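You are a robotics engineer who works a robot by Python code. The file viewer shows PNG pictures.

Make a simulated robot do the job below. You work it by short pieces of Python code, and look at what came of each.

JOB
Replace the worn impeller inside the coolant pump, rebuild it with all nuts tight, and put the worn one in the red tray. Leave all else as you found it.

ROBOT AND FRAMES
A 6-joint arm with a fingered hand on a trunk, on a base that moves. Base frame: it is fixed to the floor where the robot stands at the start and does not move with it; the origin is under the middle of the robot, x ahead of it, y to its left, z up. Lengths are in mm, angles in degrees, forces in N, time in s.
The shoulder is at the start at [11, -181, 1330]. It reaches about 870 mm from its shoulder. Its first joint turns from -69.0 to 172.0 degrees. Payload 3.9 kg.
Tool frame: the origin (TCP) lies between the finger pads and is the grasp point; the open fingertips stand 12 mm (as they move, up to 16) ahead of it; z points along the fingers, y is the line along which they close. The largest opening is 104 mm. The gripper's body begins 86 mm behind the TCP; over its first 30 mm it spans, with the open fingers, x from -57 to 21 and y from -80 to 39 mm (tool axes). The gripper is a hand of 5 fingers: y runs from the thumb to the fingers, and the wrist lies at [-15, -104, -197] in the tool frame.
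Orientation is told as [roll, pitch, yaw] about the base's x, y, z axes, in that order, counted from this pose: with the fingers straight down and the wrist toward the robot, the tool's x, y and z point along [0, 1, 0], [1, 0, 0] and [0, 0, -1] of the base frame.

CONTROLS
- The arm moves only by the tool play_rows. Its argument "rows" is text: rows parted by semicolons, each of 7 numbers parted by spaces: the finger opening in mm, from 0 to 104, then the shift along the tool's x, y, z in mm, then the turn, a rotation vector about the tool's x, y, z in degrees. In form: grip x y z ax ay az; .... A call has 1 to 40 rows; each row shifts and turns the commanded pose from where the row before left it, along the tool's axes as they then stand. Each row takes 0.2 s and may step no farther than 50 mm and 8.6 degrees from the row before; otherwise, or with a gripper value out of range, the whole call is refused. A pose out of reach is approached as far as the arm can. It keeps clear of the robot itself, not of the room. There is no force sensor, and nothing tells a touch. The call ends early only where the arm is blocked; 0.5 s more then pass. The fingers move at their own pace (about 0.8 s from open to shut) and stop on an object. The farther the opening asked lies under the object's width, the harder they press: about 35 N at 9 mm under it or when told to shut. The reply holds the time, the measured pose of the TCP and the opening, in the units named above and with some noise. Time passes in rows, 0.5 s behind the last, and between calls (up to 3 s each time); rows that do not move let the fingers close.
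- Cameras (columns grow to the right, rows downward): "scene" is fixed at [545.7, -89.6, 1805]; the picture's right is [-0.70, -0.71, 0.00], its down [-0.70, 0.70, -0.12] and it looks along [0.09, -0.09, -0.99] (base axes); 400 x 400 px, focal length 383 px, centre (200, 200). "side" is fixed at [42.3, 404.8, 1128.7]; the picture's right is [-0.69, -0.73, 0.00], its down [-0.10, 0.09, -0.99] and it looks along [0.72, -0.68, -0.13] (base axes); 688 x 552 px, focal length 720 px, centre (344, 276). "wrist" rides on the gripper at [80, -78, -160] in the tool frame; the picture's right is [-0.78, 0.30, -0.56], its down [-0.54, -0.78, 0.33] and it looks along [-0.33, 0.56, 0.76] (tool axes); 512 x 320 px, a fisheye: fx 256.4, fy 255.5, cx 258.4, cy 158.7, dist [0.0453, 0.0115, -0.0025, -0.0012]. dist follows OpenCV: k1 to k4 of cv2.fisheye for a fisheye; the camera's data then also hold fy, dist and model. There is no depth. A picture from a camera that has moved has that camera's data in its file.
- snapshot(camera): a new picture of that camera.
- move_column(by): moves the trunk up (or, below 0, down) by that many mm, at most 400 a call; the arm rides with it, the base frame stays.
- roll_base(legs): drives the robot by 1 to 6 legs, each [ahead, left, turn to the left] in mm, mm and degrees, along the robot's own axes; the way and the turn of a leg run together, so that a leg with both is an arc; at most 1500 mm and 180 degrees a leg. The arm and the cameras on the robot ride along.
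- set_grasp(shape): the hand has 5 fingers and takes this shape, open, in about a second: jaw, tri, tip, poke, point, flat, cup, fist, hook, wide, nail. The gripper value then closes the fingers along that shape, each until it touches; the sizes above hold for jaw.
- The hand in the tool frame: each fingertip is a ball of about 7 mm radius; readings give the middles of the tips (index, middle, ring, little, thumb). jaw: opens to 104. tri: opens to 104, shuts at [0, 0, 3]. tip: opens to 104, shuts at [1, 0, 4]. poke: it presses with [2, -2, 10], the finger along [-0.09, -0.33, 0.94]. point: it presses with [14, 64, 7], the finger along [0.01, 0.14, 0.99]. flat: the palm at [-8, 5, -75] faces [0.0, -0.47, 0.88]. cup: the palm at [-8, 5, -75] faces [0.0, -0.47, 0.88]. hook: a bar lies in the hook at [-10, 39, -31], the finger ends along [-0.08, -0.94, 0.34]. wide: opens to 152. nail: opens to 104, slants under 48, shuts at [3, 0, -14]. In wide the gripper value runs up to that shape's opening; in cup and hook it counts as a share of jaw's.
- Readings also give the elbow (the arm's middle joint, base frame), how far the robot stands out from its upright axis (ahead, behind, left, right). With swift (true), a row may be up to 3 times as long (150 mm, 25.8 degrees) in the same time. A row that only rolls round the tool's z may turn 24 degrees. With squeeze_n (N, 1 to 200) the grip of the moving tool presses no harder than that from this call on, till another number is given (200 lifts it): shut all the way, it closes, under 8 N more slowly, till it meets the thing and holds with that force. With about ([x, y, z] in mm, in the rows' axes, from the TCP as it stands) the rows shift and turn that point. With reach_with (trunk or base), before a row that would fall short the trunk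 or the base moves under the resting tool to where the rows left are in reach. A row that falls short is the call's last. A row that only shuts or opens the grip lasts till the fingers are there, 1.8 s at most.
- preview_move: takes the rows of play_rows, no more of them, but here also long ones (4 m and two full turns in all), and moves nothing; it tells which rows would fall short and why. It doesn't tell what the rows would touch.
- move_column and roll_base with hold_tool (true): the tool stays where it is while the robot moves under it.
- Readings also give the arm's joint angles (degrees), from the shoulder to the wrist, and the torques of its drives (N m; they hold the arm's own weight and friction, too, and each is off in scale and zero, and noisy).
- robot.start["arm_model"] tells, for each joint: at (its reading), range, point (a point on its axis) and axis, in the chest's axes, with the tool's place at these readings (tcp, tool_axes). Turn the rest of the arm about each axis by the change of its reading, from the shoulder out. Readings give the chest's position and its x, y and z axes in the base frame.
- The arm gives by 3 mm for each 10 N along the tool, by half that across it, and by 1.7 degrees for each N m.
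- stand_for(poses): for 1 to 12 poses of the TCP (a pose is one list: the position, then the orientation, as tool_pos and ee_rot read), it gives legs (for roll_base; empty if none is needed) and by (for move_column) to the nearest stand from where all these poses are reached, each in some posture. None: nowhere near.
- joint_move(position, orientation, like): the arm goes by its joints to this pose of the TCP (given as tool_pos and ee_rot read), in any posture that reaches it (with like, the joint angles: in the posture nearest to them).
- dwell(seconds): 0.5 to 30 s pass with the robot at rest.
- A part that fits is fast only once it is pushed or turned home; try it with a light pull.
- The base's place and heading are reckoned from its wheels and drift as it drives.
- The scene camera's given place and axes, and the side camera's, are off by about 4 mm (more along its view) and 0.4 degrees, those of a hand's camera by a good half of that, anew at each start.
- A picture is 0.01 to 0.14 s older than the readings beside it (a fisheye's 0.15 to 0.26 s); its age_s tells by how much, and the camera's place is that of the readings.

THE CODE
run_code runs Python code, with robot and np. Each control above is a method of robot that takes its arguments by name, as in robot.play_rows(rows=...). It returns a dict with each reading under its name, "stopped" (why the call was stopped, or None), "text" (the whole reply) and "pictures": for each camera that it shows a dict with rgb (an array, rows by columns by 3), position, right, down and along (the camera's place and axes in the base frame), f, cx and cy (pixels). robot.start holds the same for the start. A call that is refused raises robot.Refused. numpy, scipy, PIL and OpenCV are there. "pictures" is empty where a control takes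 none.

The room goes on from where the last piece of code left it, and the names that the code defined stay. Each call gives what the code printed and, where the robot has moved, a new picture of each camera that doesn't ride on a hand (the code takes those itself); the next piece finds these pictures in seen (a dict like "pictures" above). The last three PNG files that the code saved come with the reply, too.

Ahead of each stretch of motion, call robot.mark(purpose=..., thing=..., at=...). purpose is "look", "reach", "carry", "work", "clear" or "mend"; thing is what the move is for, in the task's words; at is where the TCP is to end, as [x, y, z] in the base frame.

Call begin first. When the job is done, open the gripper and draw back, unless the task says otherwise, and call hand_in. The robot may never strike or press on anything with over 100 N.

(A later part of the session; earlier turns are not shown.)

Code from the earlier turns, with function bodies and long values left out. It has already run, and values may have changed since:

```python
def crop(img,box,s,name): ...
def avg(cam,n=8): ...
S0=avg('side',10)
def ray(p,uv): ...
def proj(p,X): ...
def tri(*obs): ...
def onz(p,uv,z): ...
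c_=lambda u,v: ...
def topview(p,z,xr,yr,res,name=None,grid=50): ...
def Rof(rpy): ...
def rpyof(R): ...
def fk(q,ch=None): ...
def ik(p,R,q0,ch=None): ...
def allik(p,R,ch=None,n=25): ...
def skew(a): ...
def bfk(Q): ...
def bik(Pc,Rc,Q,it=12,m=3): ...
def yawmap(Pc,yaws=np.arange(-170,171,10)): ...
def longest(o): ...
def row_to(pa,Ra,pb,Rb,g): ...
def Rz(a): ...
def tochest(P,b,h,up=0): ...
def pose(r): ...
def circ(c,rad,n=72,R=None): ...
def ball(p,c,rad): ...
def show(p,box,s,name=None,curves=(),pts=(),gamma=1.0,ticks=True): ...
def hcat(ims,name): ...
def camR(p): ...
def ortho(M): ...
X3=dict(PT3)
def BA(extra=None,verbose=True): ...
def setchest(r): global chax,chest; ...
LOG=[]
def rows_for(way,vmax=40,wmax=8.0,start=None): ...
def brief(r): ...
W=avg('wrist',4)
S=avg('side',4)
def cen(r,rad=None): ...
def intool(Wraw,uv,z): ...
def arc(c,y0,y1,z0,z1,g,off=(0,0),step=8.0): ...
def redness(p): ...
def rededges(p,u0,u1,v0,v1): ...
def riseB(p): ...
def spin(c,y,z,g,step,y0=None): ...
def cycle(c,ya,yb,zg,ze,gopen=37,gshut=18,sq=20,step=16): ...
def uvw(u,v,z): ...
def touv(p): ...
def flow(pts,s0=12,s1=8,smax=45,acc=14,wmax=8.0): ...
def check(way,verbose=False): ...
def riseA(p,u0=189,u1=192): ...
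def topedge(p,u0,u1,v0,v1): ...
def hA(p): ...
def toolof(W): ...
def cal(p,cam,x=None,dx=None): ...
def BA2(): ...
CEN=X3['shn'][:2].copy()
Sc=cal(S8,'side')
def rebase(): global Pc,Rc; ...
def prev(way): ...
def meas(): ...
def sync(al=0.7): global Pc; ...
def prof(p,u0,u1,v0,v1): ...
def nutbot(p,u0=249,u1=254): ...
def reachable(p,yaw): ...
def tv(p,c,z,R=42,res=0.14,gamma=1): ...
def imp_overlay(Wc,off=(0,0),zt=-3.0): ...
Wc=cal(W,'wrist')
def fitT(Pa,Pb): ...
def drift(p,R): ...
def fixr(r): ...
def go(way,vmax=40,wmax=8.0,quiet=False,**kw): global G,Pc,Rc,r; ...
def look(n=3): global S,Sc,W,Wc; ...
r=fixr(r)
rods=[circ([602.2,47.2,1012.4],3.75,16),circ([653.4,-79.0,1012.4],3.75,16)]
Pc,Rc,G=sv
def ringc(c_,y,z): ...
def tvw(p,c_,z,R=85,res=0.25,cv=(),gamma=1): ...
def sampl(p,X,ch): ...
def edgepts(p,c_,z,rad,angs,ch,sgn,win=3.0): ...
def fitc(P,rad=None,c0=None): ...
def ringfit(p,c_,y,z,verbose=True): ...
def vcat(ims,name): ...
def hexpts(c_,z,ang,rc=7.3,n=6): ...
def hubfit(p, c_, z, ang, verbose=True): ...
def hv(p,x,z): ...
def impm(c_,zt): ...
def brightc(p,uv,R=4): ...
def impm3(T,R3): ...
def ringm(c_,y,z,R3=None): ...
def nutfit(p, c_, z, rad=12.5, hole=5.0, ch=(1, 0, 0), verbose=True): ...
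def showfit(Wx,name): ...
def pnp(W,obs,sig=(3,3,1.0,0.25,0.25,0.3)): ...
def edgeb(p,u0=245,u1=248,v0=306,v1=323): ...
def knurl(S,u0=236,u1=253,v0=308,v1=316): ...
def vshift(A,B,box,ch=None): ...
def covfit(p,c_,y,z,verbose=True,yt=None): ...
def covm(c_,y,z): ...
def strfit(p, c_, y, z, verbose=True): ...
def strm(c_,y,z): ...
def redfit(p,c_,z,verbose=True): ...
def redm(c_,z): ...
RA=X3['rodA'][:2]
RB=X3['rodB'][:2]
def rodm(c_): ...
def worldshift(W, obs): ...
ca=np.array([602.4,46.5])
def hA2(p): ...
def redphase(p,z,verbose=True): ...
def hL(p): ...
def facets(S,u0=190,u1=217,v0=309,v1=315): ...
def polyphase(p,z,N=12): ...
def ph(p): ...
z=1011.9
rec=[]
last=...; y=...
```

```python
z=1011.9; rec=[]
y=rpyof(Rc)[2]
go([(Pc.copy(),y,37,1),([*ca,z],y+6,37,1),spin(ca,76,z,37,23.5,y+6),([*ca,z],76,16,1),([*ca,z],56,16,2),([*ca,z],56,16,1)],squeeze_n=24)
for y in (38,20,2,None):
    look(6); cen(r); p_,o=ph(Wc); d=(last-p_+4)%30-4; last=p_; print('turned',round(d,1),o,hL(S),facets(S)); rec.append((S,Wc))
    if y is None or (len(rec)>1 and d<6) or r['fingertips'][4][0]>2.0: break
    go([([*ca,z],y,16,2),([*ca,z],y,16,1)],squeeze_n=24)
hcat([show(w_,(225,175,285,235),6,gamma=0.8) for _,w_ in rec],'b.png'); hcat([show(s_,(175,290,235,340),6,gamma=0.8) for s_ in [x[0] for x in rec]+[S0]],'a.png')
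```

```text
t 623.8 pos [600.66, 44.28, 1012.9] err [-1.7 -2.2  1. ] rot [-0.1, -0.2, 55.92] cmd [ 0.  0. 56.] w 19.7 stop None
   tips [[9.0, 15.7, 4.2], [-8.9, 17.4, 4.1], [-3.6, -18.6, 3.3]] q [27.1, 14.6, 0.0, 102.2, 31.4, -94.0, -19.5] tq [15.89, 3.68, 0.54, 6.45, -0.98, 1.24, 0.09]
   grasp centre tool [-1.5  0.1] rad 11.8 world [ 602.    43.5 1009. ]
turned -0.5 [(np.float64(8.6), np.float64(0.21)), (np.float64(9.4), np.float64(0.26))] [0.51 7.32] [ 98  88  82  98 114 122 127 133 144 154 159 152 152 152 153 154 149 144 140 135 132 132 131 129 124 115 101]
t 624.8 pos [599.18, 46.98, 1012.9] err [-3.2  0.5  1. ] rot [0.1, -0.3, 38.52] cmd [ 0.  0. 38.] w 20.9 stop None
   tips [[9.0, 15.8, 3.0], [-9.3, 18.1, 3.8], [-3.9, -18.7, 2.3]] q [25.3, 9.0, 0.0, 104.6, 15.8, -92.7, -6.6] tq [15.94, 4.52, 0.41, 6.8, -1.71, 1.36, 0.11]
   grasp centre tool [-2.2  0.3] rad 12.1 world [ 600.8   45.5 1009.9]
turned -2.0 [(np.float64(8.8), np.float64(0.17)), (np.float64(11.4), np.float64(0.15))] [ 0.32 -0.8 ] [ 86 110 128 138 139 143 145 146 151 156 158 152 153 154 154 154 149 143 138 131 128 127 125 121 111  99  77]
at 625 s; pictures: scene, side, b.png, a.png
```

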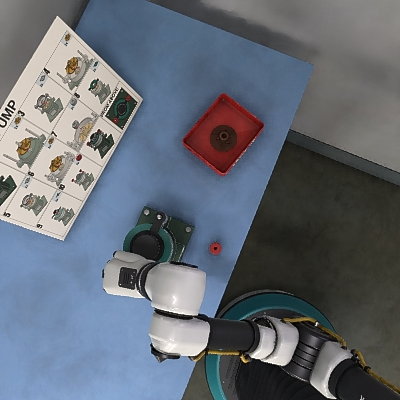

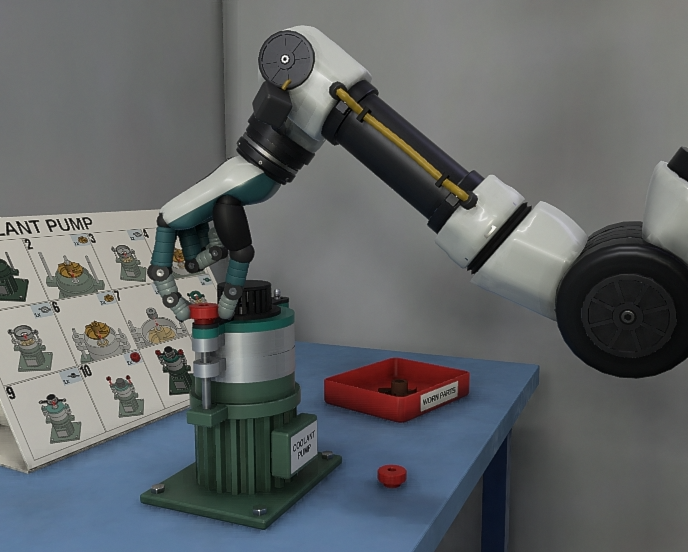

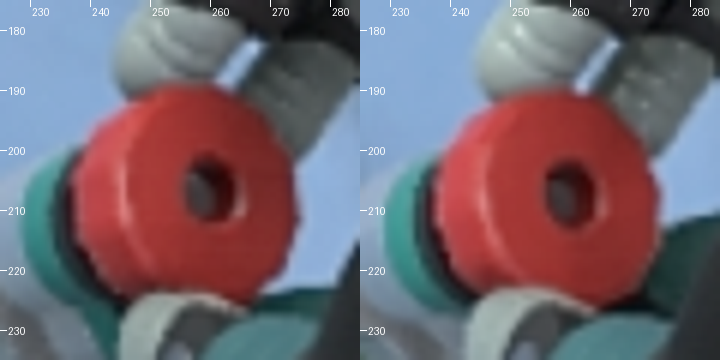

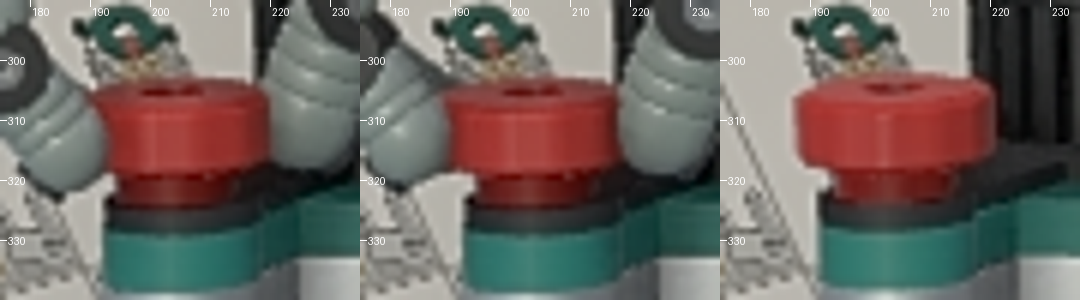

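```python
robot.mark(purpose='clear',thing='left red nut',at=[602,46.5,1036])
go([(Pc.copy(),38,38,1),([*ca,1021],38,38,1),([*ca,1035],39,38,1)])
robot.mark(purpose='reach',thing='right red nut',at=[519.2,-118.8,836])
nb=np.array([520.6,-118.0])
w2=flow([([585,27,1043],43,39),([546,-36,1034],50,40),([524,-100,970],57,40),([*nb,890],60,40),([*nb,854],60,40)],s0=16,s1=7)+[([*nb,854],60,40,1)]*2
assert check(w2) and prev(w2)
go(w2)
look(6); print(Wc['tool'][0], rpyof(Wc['tool'][1]), meas()[0]); print(hA(S),hL(S))
xn=redfit(Wc,nb,836.8)
tp,tR=Wc['tool']; tips=[tp+tR@np.array(t) for t in np.array(r['fingertips'])[[0,1,4]]]
hcat([tvw(Wc,xn,836.8,R=25,res=0.11,cv=redm(xn,836.8)[:2]),show(Sc,(350,425,440,505),7,curves=[ball(Sc,t,7) for t in tips]+redm(xn,836.8),gamma=0.8)],'a.png')
vcat([show(p_,(175,275,305,350),9,gamma=0.7) for p_ in (S0,S)],'b.png')
```

```text
t 626.5 pos [602.47, 45.47, 1036.8] err [ 0.1 -1.   1.8] rot [0.1, -0.2, 38.62] cmd [ 0.  0. 39.] w 38.9 stop None
   tips [[9.0, 26.3, 3.0], [-8.8, 26.2, 4.3], [-1.2, -26.8, 3.0]] q [27.5, 9.4, 0.0, 106.1, 16.2, -96.2, -6.1] tq [13.94, 3.2, 0.14, 5.75, -0.41, 0.62, -0.04]
check rows 11 err 0.0 sv 38 qmin [-13.  15. 104.  24. -97. -28.] qmax [ 25.  61. 123.  63. -55.   1.] elbow zmin [ 281. -126. 1053.]
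preview: every row is in reach
t 629.6 pos [519.08, -119.03, 854.9] err [-1.5 -1.   0.9] rot [-0.3, 0.1, 59.52] cmd [ 0.  0. 60.] w 40.0 stop None
   tips [[8.7, 27.8, 4.3], [-9.4, 27.2, 3.7], [-0.7, -27.4, 4.2]] q [-10.3, 43.0, 0.0, 106.1, 57.1, -57.5, -26.1] tq [6.68, 9.59, -0.17, 5.04, -0.69, 0.45, -0.03]
[ 519.85 -118.77  855.36] [-0.21  0.1  59.59] [ 519.41 -119.1   855.38]
[-0.42 -0.54] [-0.18 -0.38]
nut [ 518.48 -119.44] tool [ 0.91 -1.24 18.56] -97
at 630 s; pictures: scene, side, a.png, b.png
```

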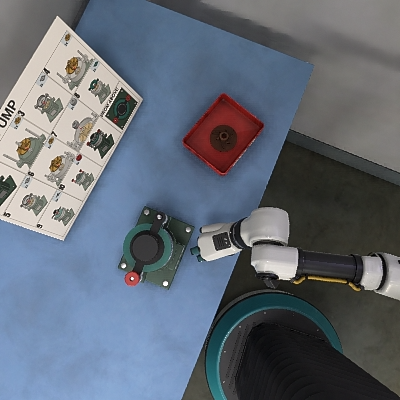

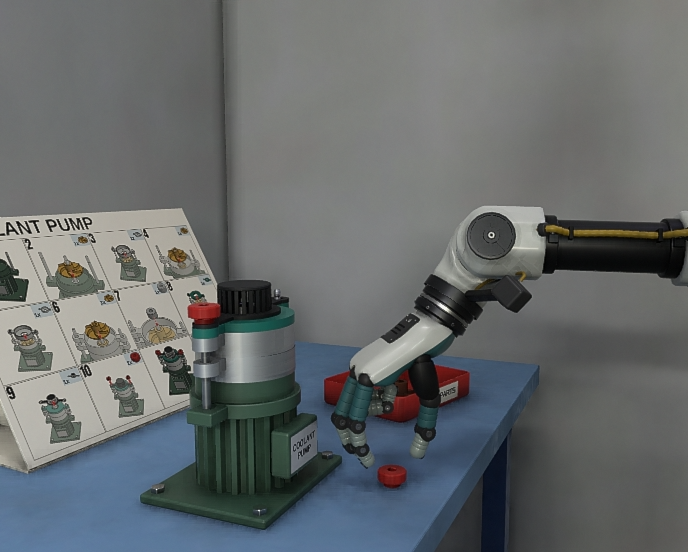

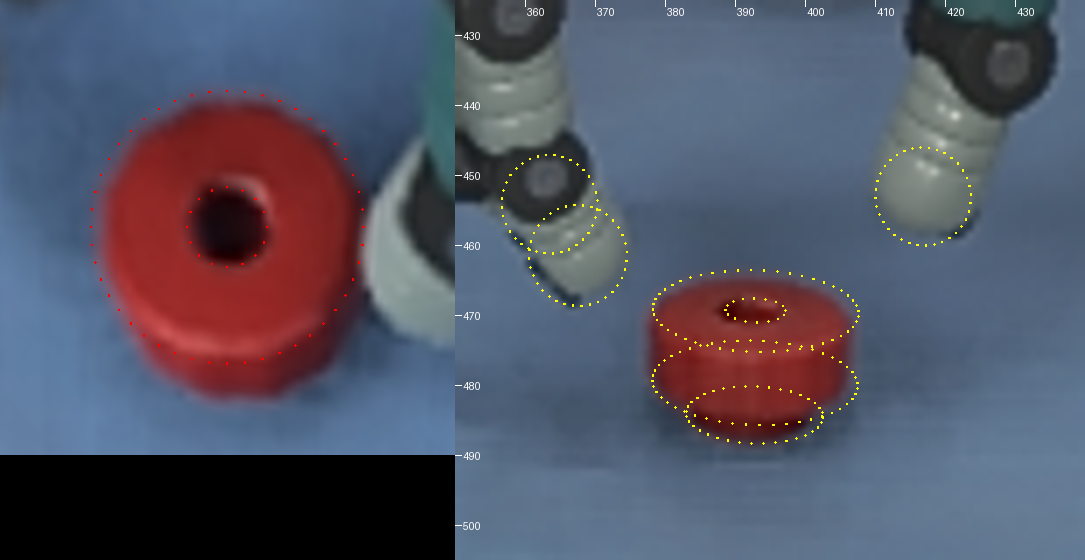

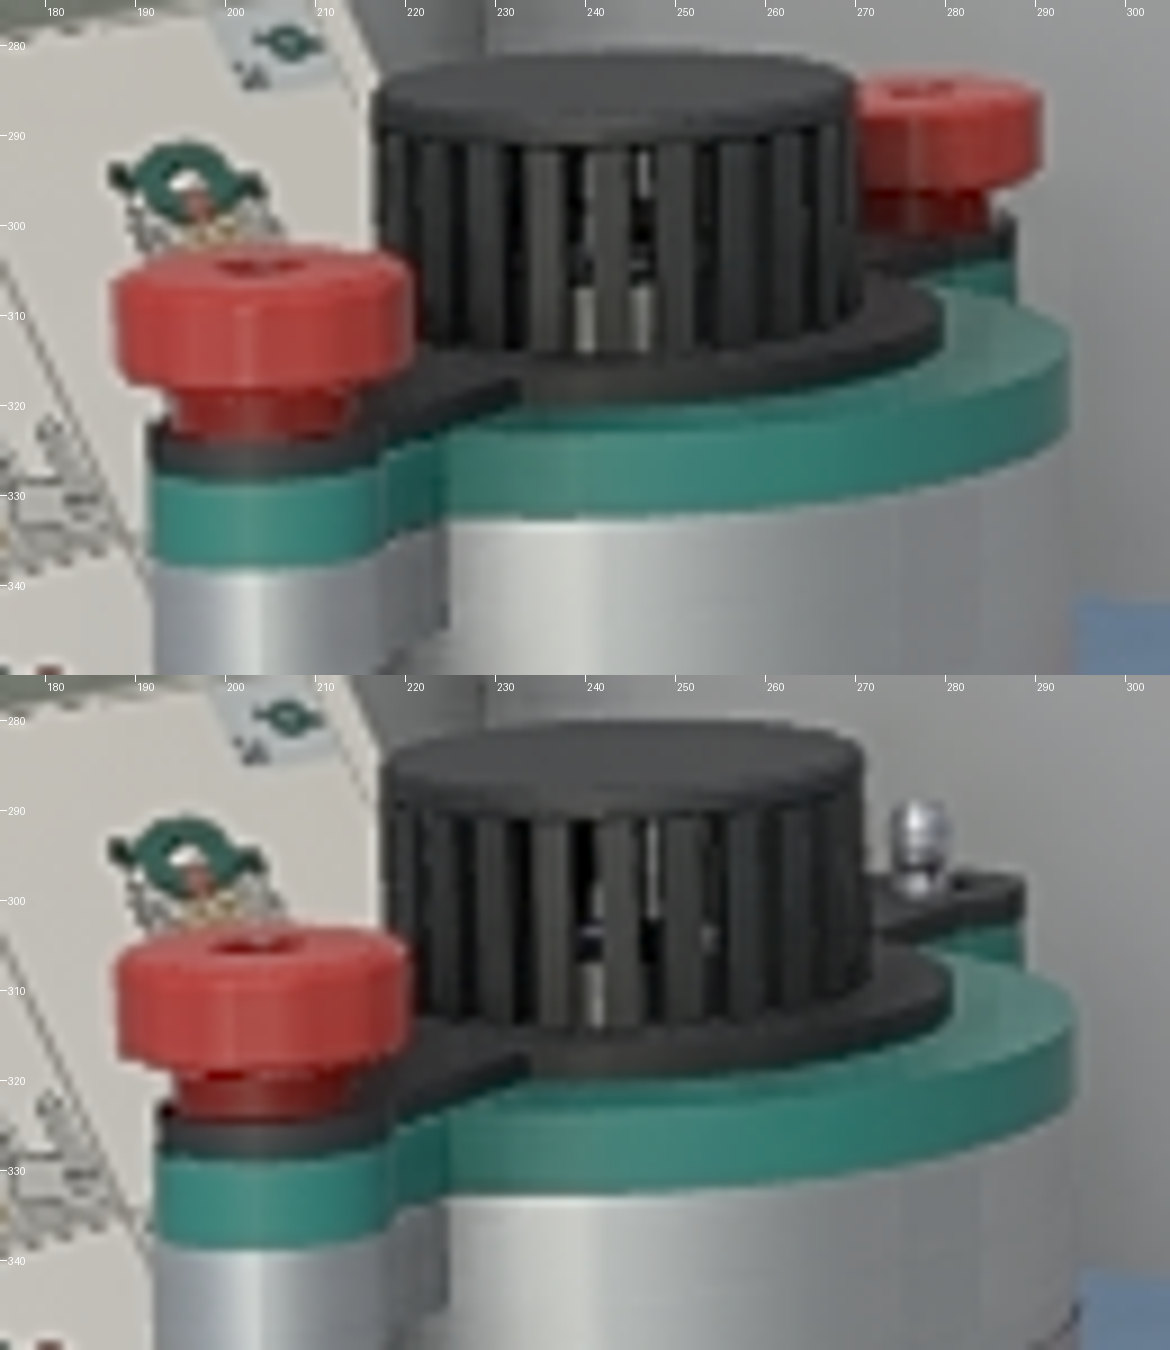

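```python
nb=nb+[-0.4,-0.7]
w=[([*nb,843],60,40,1),([*nb,833.6],60,40,1),([*nb,833.6],60,40,1)]
assert check(w) and prev(w)
go(w)
look(4); print(Wc['tool'][0]); xn=redfit(Wc,xn,836.8)
tp,tR=Wc['tool']; tips=[tp+tR@np.array(t) for t in np.array(r['fingertips'])[[0,1,4]]]
hcat([tvw(Wc,xn,836.8,R=25,res=0.11,cv=redm(xn,836.8)[:2]),show(Sc,(350,440,440,505),7,curves=[ball(Sc,t,7) for t in tips]+redm(xn,836.8),gamma=0.8)],'a.png')
```

```text
check rows 3 err 0.0 sv 75 qmin [ -9.  40. 101.  57. -57. -31.] qmax [ -9.  41. 103.  58. -57. -30.] elbow zmin [ 187. -323. 1074.]
preview: every row is in reach
t 630.3 pos [518.18, -118.93, 834.4] err [-2.  -0.2  0.8] rot [-0.3, 0.1, 59.52] cmd [ 0.  0. 60.] w 40.0 stop None
   tips [[8.7, 27.8, 4.3], [-9.4, 27.2, 3.7], [-0.7, -27.4, 4.2]] q [-9.6, 40.2, 0.0, 103.0, 56.3, -57.0, -29.4] tq [6.88, 9.82, 0.34, 5.34, -0.59, 0.63, 0.03]
[ 519.11 -118.78  834.99]
nut [ 516.86 -120.15] tool [ 1.24 -2.33 -1.81] -87
at 630 s; pictures: scene, side, a.png
```

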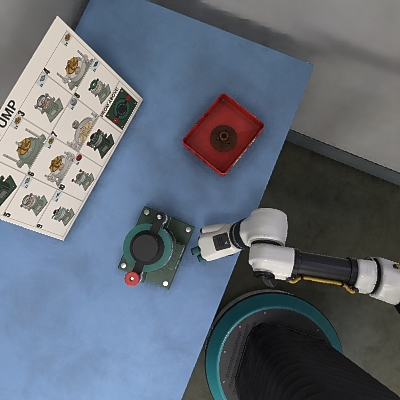

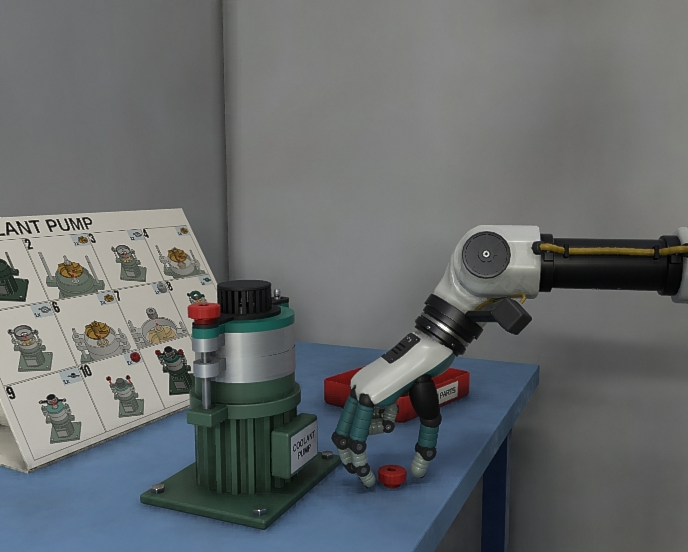

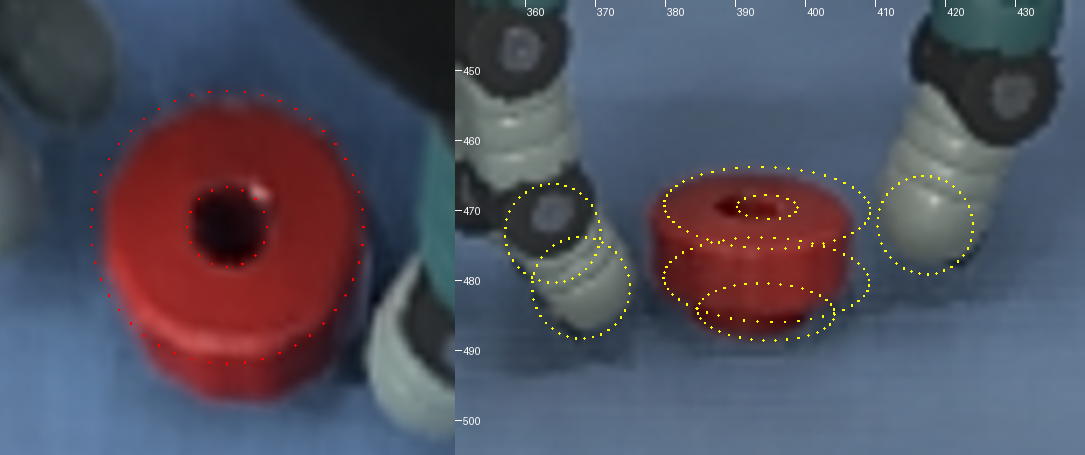

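```python
nb=nb+[0.1,-0.6]
go([([*nb,832.8],60,38,1),([*nb,832.8],60,18,1),([*nb,832.8],60,18,1)],squeeze_n=20)
robot.mark(purpose='carry',thing='right red nut onto its rod',at=[653.4,-79,1021])
go([([*nb,840],60,18,1),([*nb,856],60,18,1)],squeeze_n=20)
look(4); print(Wc['tool'][0]); cen(r); zt=Wc['tool'][0][2]+1.2; xn=redfit(Wc,Wc['tool'][0][:2],zt)
hcat([tvw(Wc,xn,zt,R=25,res=0.11,cv=redm(xn,zt)[:2]),show(Sc,(350,420,440,485),7,curves=redm(xn,zt),gamma=0.8)],'a.png')
```

```text
t 631.8 pos [519.17, -120.23, 835.5] err [-1.1 -0.9  2.7] rot [-0.3, 0.1, 59.52] cmd [ 0.  0. 60.] w 24.7 stop None
   tips [[8.6, 19.5, 3.6], [-8.8, 19.0, 2.9], [0.0, -16.8, 1.9]] q [-9.5, 40.1, 0.0, 102.7, 56.4, -57.0, -29.7] tq [6.83, 9.92, 0.47, 4.97, -0.54, 0.56, -0.02]
t 632.7 pos [518.87, -120.73, 860.5] err [-1.4 -1.4  4.5] rot [-0.3, 0.2, 59.52] cmd [ 0.  0. 60.] w 24.7 stop None
   tips [[8.6, 19.5, 3.6], [-8.8, 19.0, 2.9], [0.0, -16.8, 1.9]] q [-10.9, 44.0, 0.0, 106.8, 57.5, -57.0, -25.3] tq [6.26, 10.63, 0.41, 5.19, -0.46, 0.51, -0.02]
[ 518.31 -120.3   860.41]
   grasp centre tool [0.4 2.3] rad 12.1 world [ 519.7 -118.6  857.7]
nut [ 518.39 -117.92] tool [ 1.13  2.09 -1.21] -81
at 633 s; pictures: scene, side, a.png
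```

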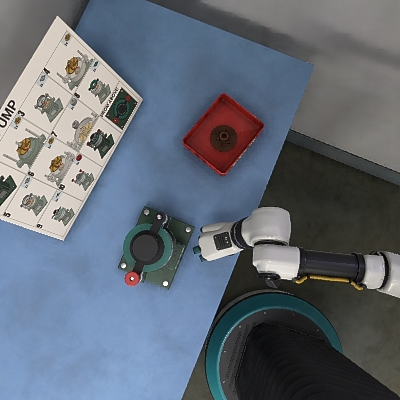

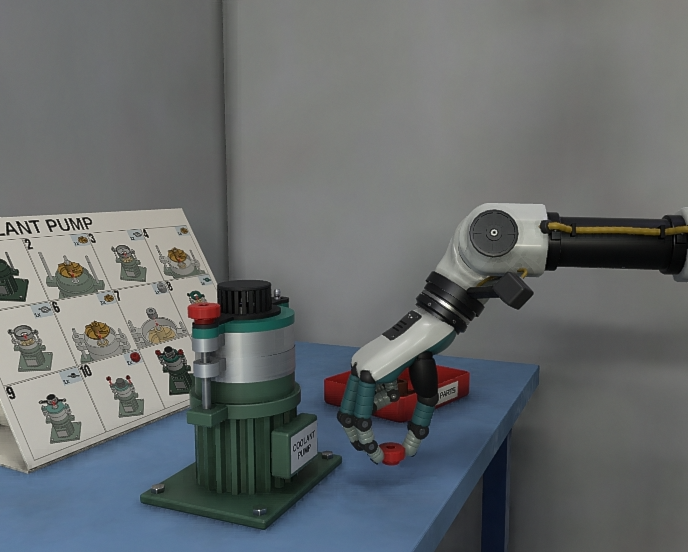

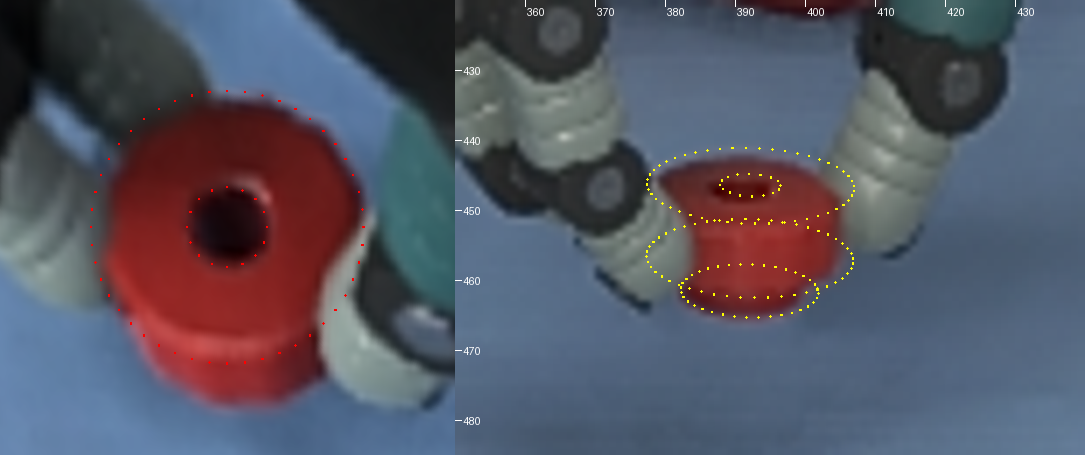

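```python
c=np.array([654.4,-81.5])
w=flow([([525,-119,905],61,18),([548,-117,985],64,18),([597,-103,1038],72,18),([645,-85,1044],81,18),([*c,1038],84,18),([*c,1029],84,18)],s0=14,s1=5,smax=40,acc=12)+[([*c,1029],84,18,1)]*2
assert check(w) and prev(w)
go(w,squeeze_n=20)
look(8); print(Wc['tool'][0], rpyof(Wc['tool'][1]), meas()[0]); cen(r)
tp,tR=Wc['tool']; zt=tp[2]+1.0
xn=redfit(Wc,tp[:2],zt)
def redm(c_,z): return [circ([*c_,z],14.3,48),circ([*c_,z],4.4,16),circ([*c_,z-11],14.3,48),circ([*c_,z-16],8.5,36)]
a=show(Sc,(245,255,310,312),14,curves=redm(RB,zt)+rods,gamma=0.8)
b=show(Wc,(170,110,300,250),6,curves=rods+[circ([*RB,1002.3],11.3,36),circ([*CEN,1026.3],26.5,60),circ([*RA,1016.7],14.3,36)]+redm(xn,zt)[:2],pts=[X3[k] for k in ('b1','b2','b3')],gamma=0.8)
hcat([a,b],'a.png')
```

```text
check rows 12 err 0.0 sv 42 qmin [-11.  36.  77.  60. -99. -55.] qmax [ 39.  62. 114.  77. -57. -18.] elbow zmin [ 196. -348. 1099.]
preview: every row is in reach
t 635.8 pos [653.24, -84.88, 1030.6] err [-1.2 -3.4  1.6] rot [-0.1, 0.1, 83.42] cmd [ 0.  0. 84.] w 24.8 stop None
   tips [[8.6, 19.5, 3.6], [-8.8, 19.0, 2.9], [0.0, -16.8, 1.9]] q [37.3, 36.9, 0.0, 79.8, 65.8, -98.7, -52.6] tq [14.85, 8.28, 0.42, 5.1, -0.15, 0.34, 0.04]
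[ 652.57  -84.63 1030.75] [-0.05  0.12 83.45] [ 652.57  -84.63 1030.75]
   grasp centre tool [0.4 2.3] rad 12.1 world [ 653.1  -82.6 1027.8]
nut [652.22 -82.74] tool [ 0.57  1.83 -1.  ] -72
at 636 s; pictures: scene, side, a.png
```

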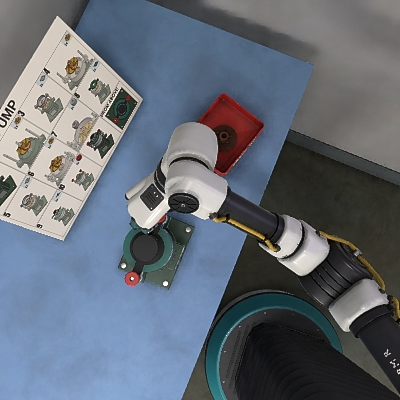

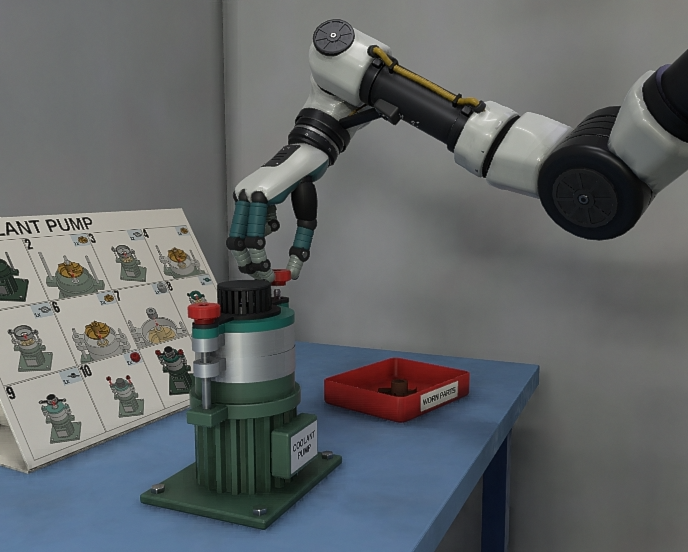

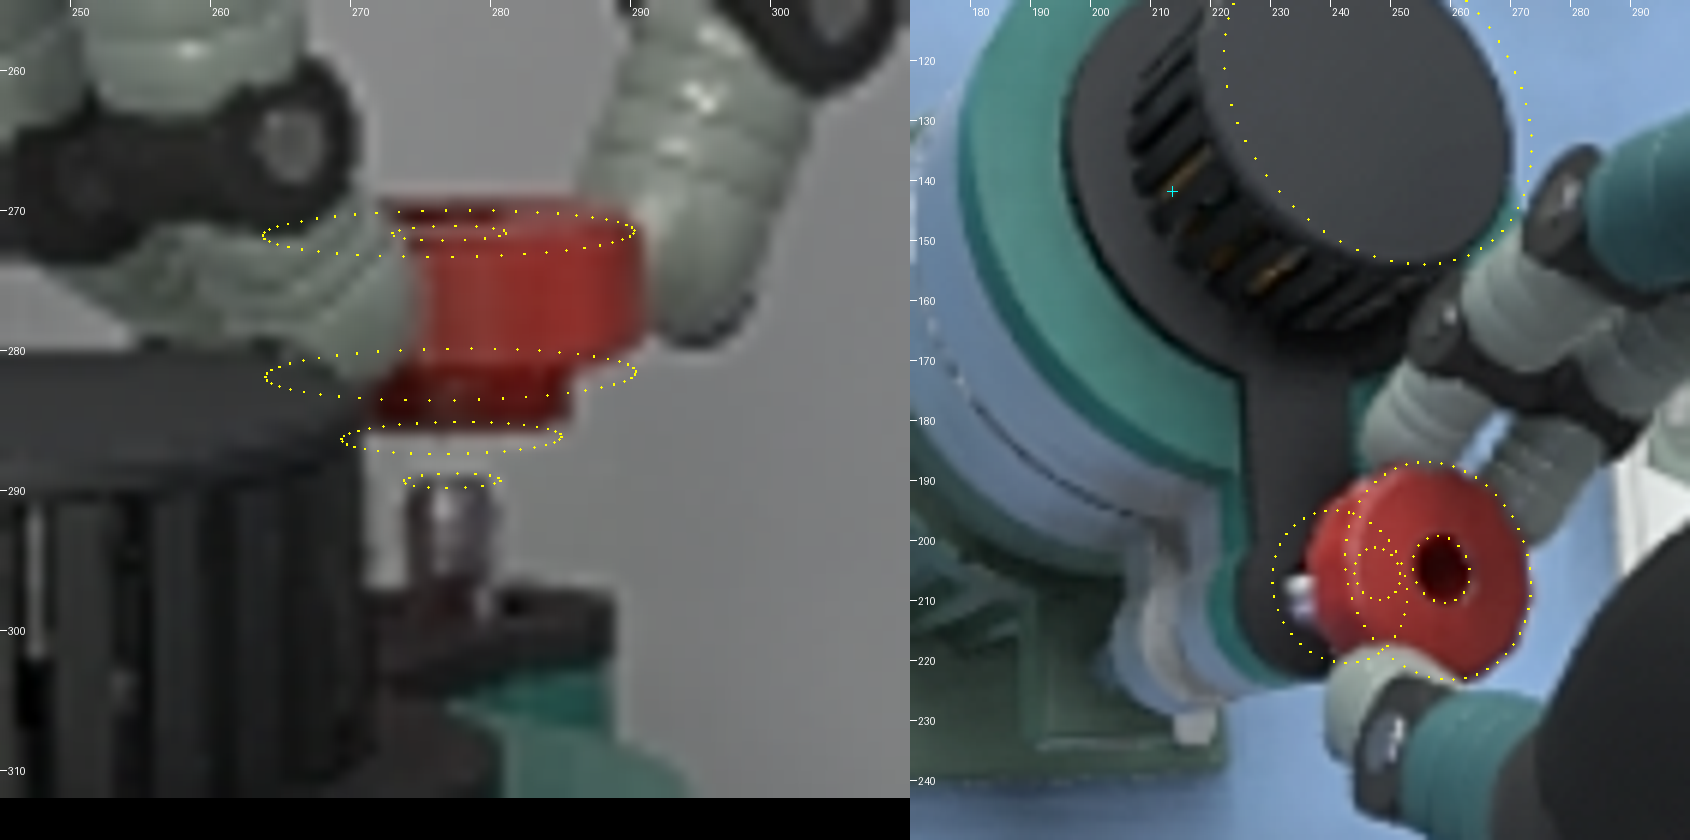

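```python
e=np.r_[RB,1002.3]; uv=proj(Wc,e)+[-3.8,2.1]
W3=cal(W,'wrist',dx=np.r_[0,0,1.4,0,0,0]); d=e-onz(W3,uv,1002.3); print(d)
W3=cal(W,'wrist',dx=np.r_[d[:2],1.4,0,0,0]); W3['tool']=(Wc['tool'][0]+np.r_[d[:2],1.4],Wc['tool'][1])
xn=redfit(W3,W3['tool'][0][:2],1033.2); dd=xn-RB; print('nut-rod',dd,'lateral',dd@[-0.69,-0.73],'along',dd@[0.72,-0.68])
show(W3,(215,180,280,235),16,'a.png',curves=[circ([*RB,z_],3.8,14) for z_ in (1002.3,1012.4)]+[circ([*(RB+[-0.7,-0.7]),1002.3],11.3,36)]+redm(xn,1033.2)[:3],gamma=0.6)
```

```text
[2.33 2.7  0.  ]
nut [654.52 -80.06] tool [ 0.59  1.81 -1.05] -72
nut-rod [ 1.09 -1.02] lateral -0.006424756805236114 along 1.4781768563036526
at 636 s; pictures: a.png
```

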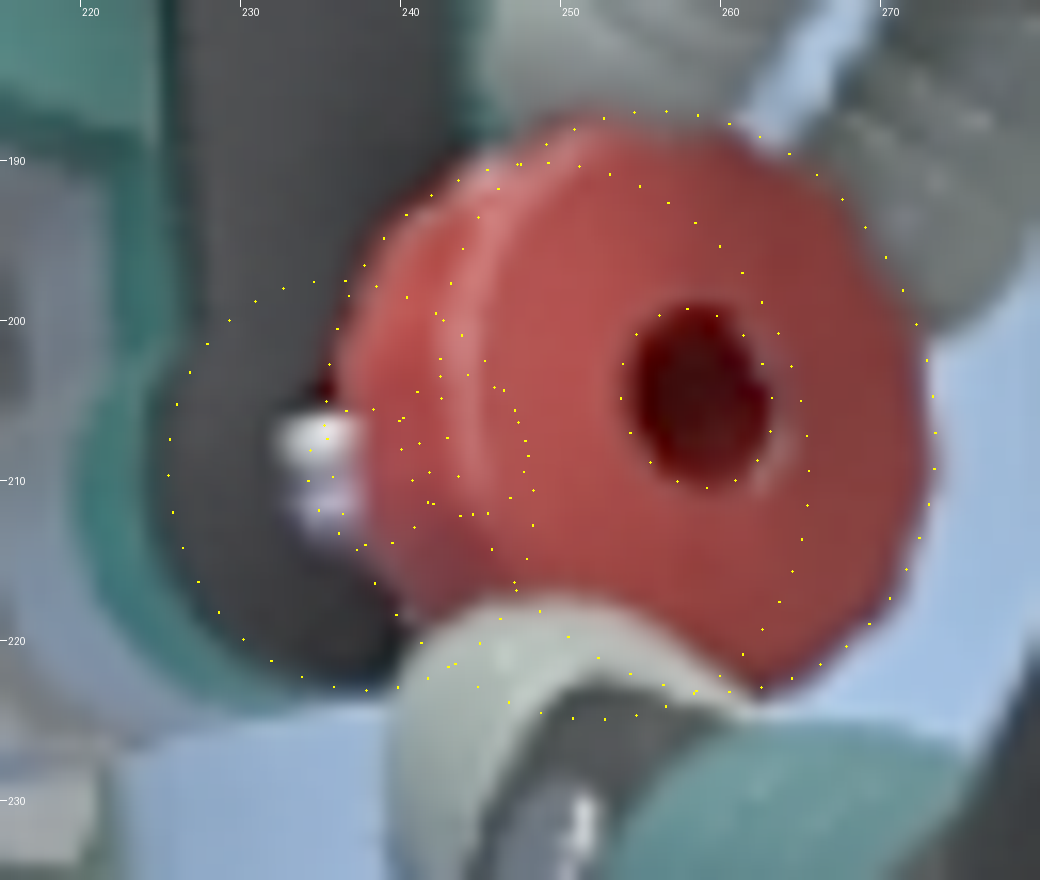

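```python
c=c+[-0.55,1.3]
go([([*c,1027.5],84,18,1),([*c,1020.5],84,18,2),([*c,1020.5],84,18,1)],squeeze_n=20)
look(6); print(Wc['tool'][0]); cen(r); xn=redfit(Wc,Wc['tool'][0][:2],Wc['tool'][0][2]+1.0); print('rise',riseB(S))
a=show(Sc,(245,262,310,315),12,curves=redm(RB,1024.7),gamma=0.8)
b=show(Wc,(215,175,285,240),10,gamma=0.7); hcat([a,b],'a.png')
```

```text
t 636.8 pos [652.65, -82.98, 1023.2] err [-1.2 -2.8  2.7] rot [0.0, 0.1, 83.42] cmd [ 0.  0. 84.] w 24.8 stop None
   tips [[8.1, 18.6, 3.2], [-8.8, 19.0, 2.9], [0.0, -16.8, 1.9]] q [36.9, 36.4, 0.0, 79.2, 65.2, -98.0, -53.3] tq [14.71, 8.23, 0.17, 4.81, -0.25, 0.42, -0.06]
[ 652.44  -82.45 1023.38]
   grasp centre tool [-0.7  2. ] rad 11.8 world [ 653.6  -81.1 1020.5]
nut [652.29 -80.61] tool [ 0.36  1.8  -1.  ] -76
rise [7.53 7.81]
at 637 s; pictures: scene, side, a.png
```

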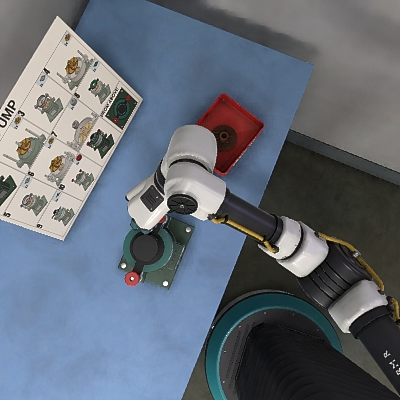

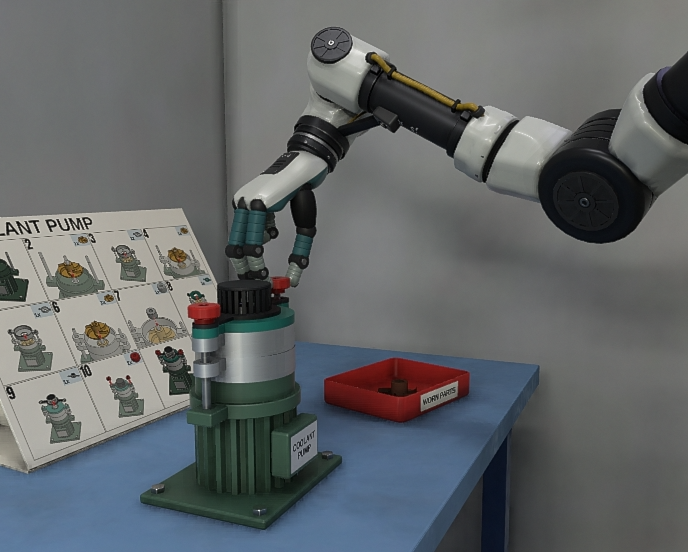

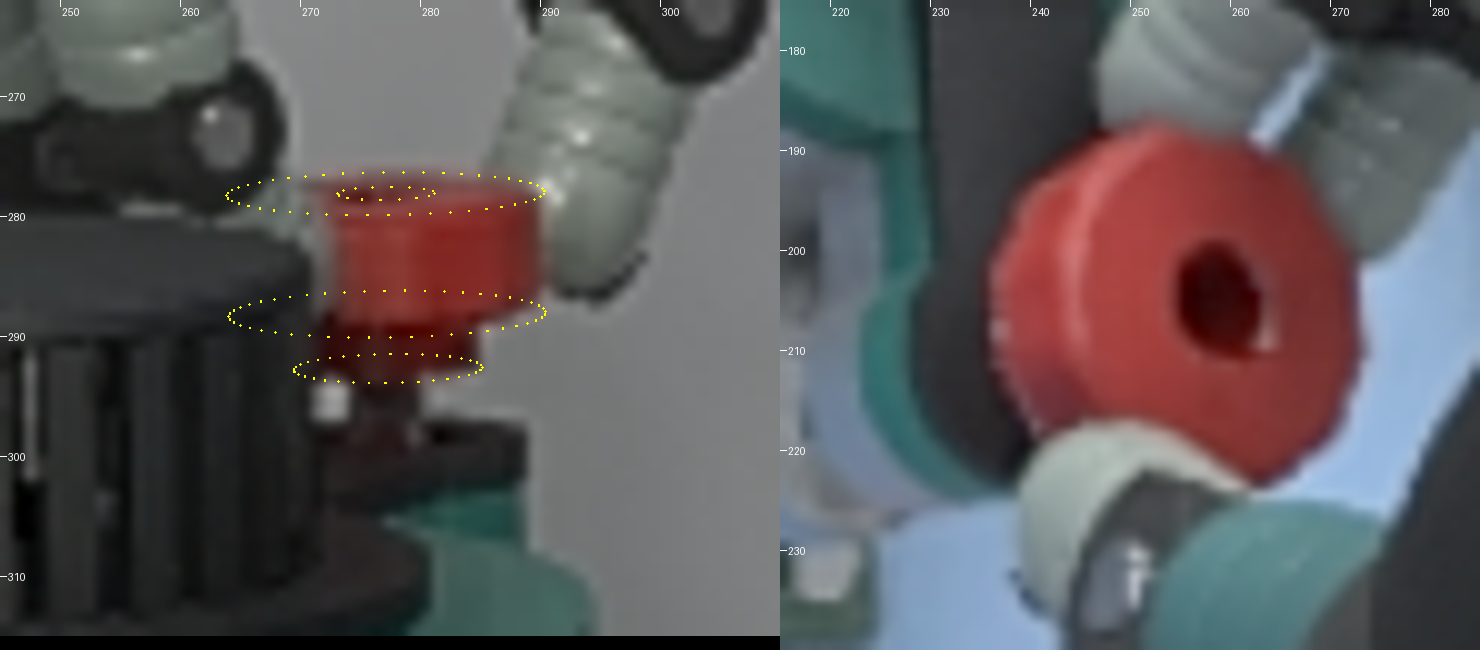

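```python
robot.mark(purpose='work',thing='screw the right red nut on',at=[653.4,-79,1016])
go([([*c,1016.8],84,18,2),([*c,1016.8],84,18,1)],squeeze_n=20)
look(5); print('rise',riseB(S)); Sa=S
b0=np.array([653.7,-78.8])
w=arc(b0,84,-60,1016.8,1016.2,18,off=(0.4,1.7),step=8.0)
assert check(w) and prev(w)
go(w,squeeze_n=20)
look(5); cen(r); xn=redfit(Wc,Wc['tool'][0][:2],Wc['tool'][0][2]+1.0); Sb=S
hcat([show(p_,(245,262,310,315),8,gamma=0.8) for p_ in (Sa,Sb,S0)],'a.png')
show(Wc,(200,160,300,280),6,'b.png',gamma=0.7)
for L_ in LOG:
    if np.linalg.norm(L_[0][:2]-RB)<3 and L_[3]['time']<200: print(L_[3]['time'],L_[0].round(1),round(rpyof(L_[1])[2]),L_[2],np.round(L_[3]['tool_pos'][2],1))
```

```text
t 637.4 pos [652.56, -81.87, 1021.0] err [-1.3 -1.7  4.2] rot [-0.1, 0.1, 83.42] cmd [ 0.  0. 84.] w 24.4 stop None
   tips [[8.1, 18.6, 3.2], [-9.9, 17.8, 2.8], [1.4, -16.9, 2.0]] q [36.8, 36.2, 0.0, 78.8, 65.0, -97.7, -53.7] tq [13.99, 7.99, 0.34, 4.38, -0.21, 0.69, -0.03]
rise [4.71 5.03]
check rows 18 err 0.0 sv 72 qmin [  22.    7.   75.  -32. -105.  -47.] qmax [ 38.  37. 100.  63. -82.  72.] elbow zmin [ 288. -141. 1057.]
preview: every row is in reach
t 641.4 pos [650.56, -80.56, 1020.5] err [-1.9 -3.   4.3] rot [0.0, -0.2, -60.38] cmd [  0.   0. -60.] w 22.9 stop None
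   tips [[8.9, 18.6, 3.4], [-8.1, 18.2, 2.7], [-0.6, -17.8, 2.1]] q [37.2, 7.1, 0.0, 77.2, -33.0, -106.5, 71.4] tq [14.57, 3.51, 0.3, 4.8, -1.47, -0.27, -0.04]
   grasp centre tool [0.8 1.3] rad 12.1 world [ 651.9  -81.3 1017.8]
nut [651.45 -81.07] tool [-0.06  1.22 -0.99] -52
8.0 [ 653.4  -77.9 1042. ] -45 42 1043.4
10.5 [ 653.8  -77.6 1016. ] -45 0 1016.4
14.1 [ 651.1  -77.4 1017. ] 75 0 1017.3
16.5 [ 653.5  -78.  1032. ] -45 42 1032.9
18.3 [ 653.5  -78.  1016.5] -45 18 1016.8
19.8 [ 654.   -78.3 1016.7] -13 18 1017.4
22.5 [ 653.6  -78.4 1017.3] 75 18 1016.6
28.0 [ 653.6  -78.4 1019. ] 78 18 1018.5
33.8 [ 653.4  -78.6 1019.2] 78 18 1018.5
39.5 [ 653.4  -78.6 1019.7] 78 18 1019.2
45.2 [ 653.4  -78.6 1020.2] 78 18 1019.7
50.8 [ 653.4  -78.6 1020.6] 78 18 1019.9
56.3 [ 653.3  -78.7 1021. ] 88 18 1020.7
62.0 [ 653.3  -78.7 1021.7] 88 18 1021.7
67.9 [ 653.3  -78.7 1022. ] 88 18 1022.4
73.6 [ 653.3  -78.7 1022.4] 88 18 1022.3
79.5 [ 653.3  -78.7 1022.9] 88 18 1024.6
at 641 s; pictures: scene, side, a.png, b.png
```

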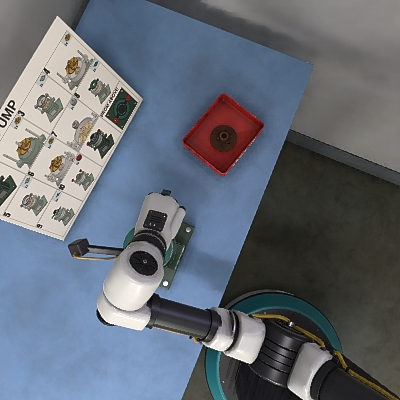

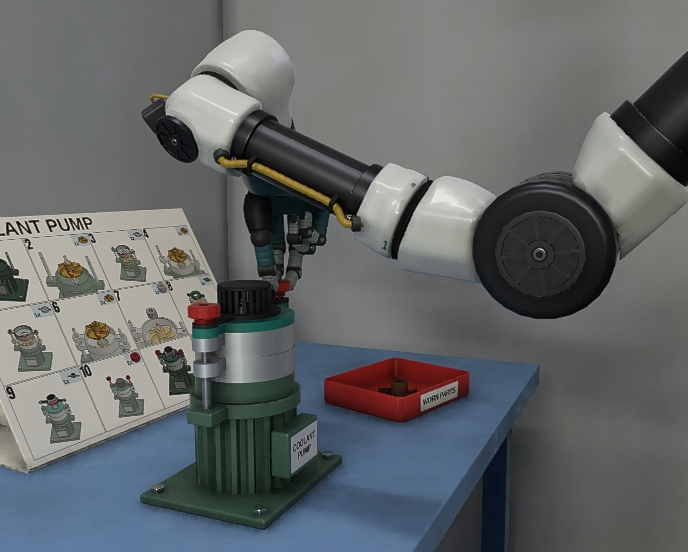

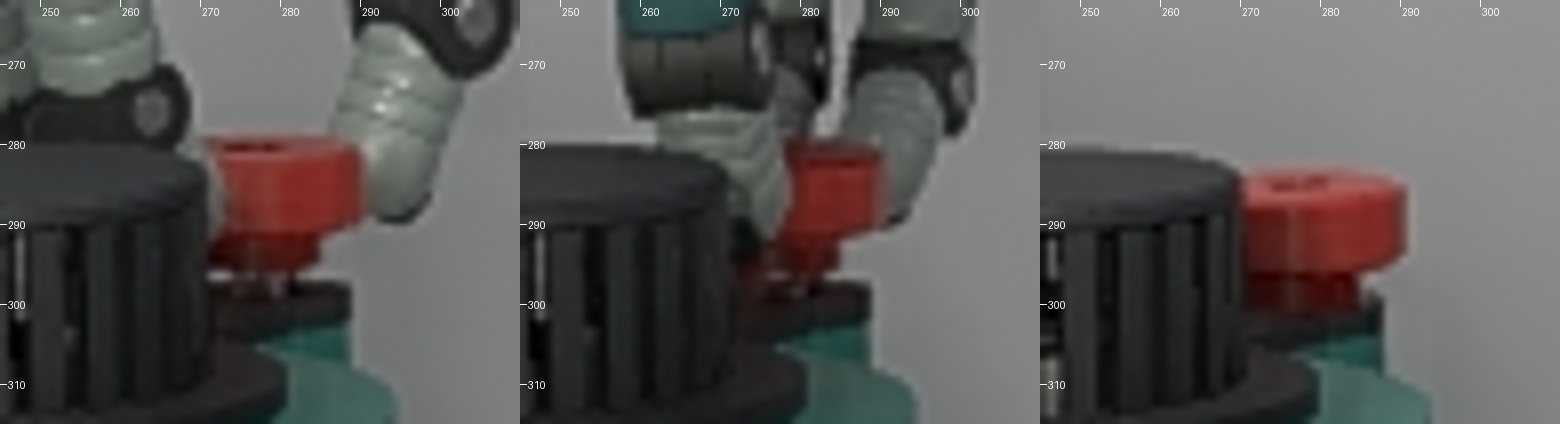

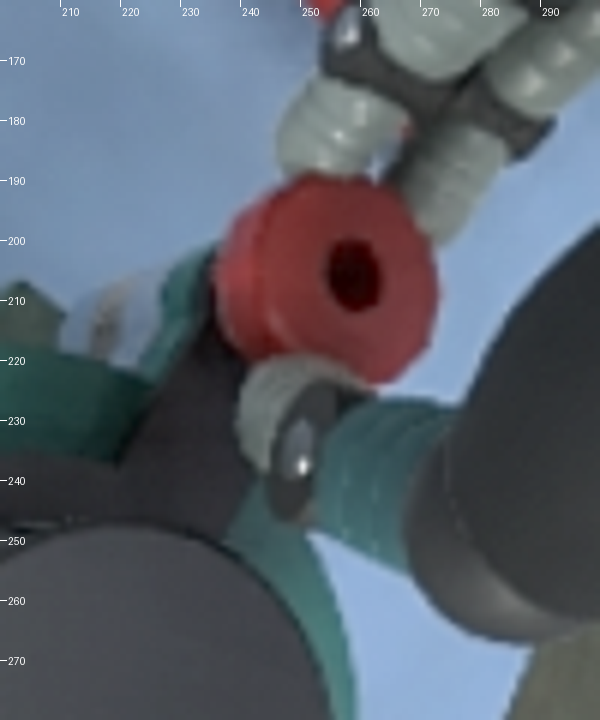

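```python
cb=np.array([653.7,-79.0]); z=1016.2
def hB(p):
    try: return np.round(riseB(p),2)
    except Exception: return None
print(hB(Sb))
w=[spin(cb,86,z,37,8)]; assert prev(w)
for k in range(6):
    cycle(cb,86,-58,z,z-0.5,gopen=37,gshut=18,sq=20,step=16); z-=0.5
    look(4); cen(r); print('rise',hB(S))
    if abs(r['fingertips'][4][0])>3.2: break
hcat([show(p_,(245,262,310,315),8,gamma=0.8) for p_ in (S,S0)]+[show(Wc,(215,175,285,240),7,gamma=0.7)],'a.png')
```

```text
[4.28 4.57]
preview: every row is in reach
t 647.2 pos [652.16, -81.07, 1019.7] err [-1.5 -2.1  4. ] rot [0.4, -0.5, -58.48] cmd [  0.   0. -58.] w 22.5 stop None
   tips [[9.1, 17.0, 3.9], [-9.5, 17.8, 2.7], [0.4, -19.1, 3.1]] q [36.3, 7.4, 0.0, 78.3, -32.3, -105.4, 70.1] tq [17.09, 4.07, 0.2, 7.05, -1.59, 1.21, 0.16]
   grasp centre tool [-0.9  0.3] rad 12.5 world [ 651.6  -81.8 1016.5]
rise [3.71 3.86]
t 654.2 pos [651.36, -81.27, 1020.4] err [-2.3 -2.3  5.2] rot [0.4, -0.3, -58.48] cmd [  0.   0. -58.] w 21.2 stop None
   tips [[9.1, 17.0, 3.9], [-8.9, 16.4, 3.4], [-1.6, -20.7, 3.6]] q [36.3, 7.5, 0.0, 78.5, -32.0, -105.5, 70.1] tq [16.66, 4.76, 0.25, 7.05, -1.53, 1.38, 0.27]
   grasp centre tool [ 0.7 -1. ] rad 12.9 world [ 651.5  -80.1 1016.8]
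rise [3.38 3.58]
t 660.8 pos [652.35, -83.47, 1019.3] err [-1.4 -4.5  4.6] rot [0.2, -0.5, -58.48] cmd [  0.   0. -58.] w 20.9 stop None
   tips [[9.1, 16.0, 3.4], [-9.1, 16.5, 3.9], [-1.6, -20.7, 3.6]] q [36.4, 7.4, 0.0, 78.1, -32.4, -105.3, 70.2] tq [17.3, 3.43, 0.02, 6.58, -1.67, 0.91, 0.21]
   grasp centre tool [-0.5 -1.1] rad 12.6 world [ 651.4  -82.8 1015.7]
rise [3.03 3.11]
t 667.5 pos [651.16, -82.07, 1017.3] err [-2.5 -3.1  3.1] rot [0.1, -0.2, -58.38] cmd [  0.   0. -58.] w 21.3 stop None
   tips [[7.9, 17.8, 4.5], [-9.0, 15.7, 3.2], [-0.5, -19.7, 3.0]] q [36.4, 7.5, 0.0, 78.1, -32.0, -105.3, 70.0] tq [17.65, 4.36, -0.05, 5.77, -1.81, 1.01, 0.25]
   grasp centre tool [ 1.6 -0.5] rad 12.3 world [ 652.3  -80.8 1013.7]
rise [2.5  2.67]
t 673.9 pos [651.56, -81.87, 1017.1] err [-2.1 -2.9  3.4] rot [0.4, 0.0, -58.28] cmd [  0.   0. -58.] w 21.7 stop None
   tips [[8.0, 17.1, 2.7], [-9.3, 17.1, 3.9], [-2.6, -20.4, 2.5]] q [36.2, 7.6, 0.0, 78.4, -31.8, -105.3, 70.1] tq [16.11, 5.08, 0.22, 5.76, -1.63, 0.76, 0.23]
   grasp centre tool [-0.7 -0.7] rad 12.8 world [ 650.7  -81.6 1014.1]
rise [2.13 2.21]
t 680.8 pos [652.86, -80.78, 1016.7] err [-0.8 -1.8  3.5] rot [0.1, -0.1, -58.58] cmd [  0.   0. -58.] w 22.2 stop None
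   tips [[9.5, 15.7, 2.8], [-9.4, 15.4, 3.1], [-1.2, -21.1, 3.1]] q [36.6, 7.5, 0.0, 77.9, -31.9, -105.5, 70.2] tq [16.15, 2.59, 0.5, 6.55, -1.34, 0.46, 0.14]
   grasp centre tool [ 0.3 -1.6] rad 12.6 world [ 652.3  -79.3 1013.7]
rise [1.85 1.55]
at 682 s; pictures: scene, side, a.png
```

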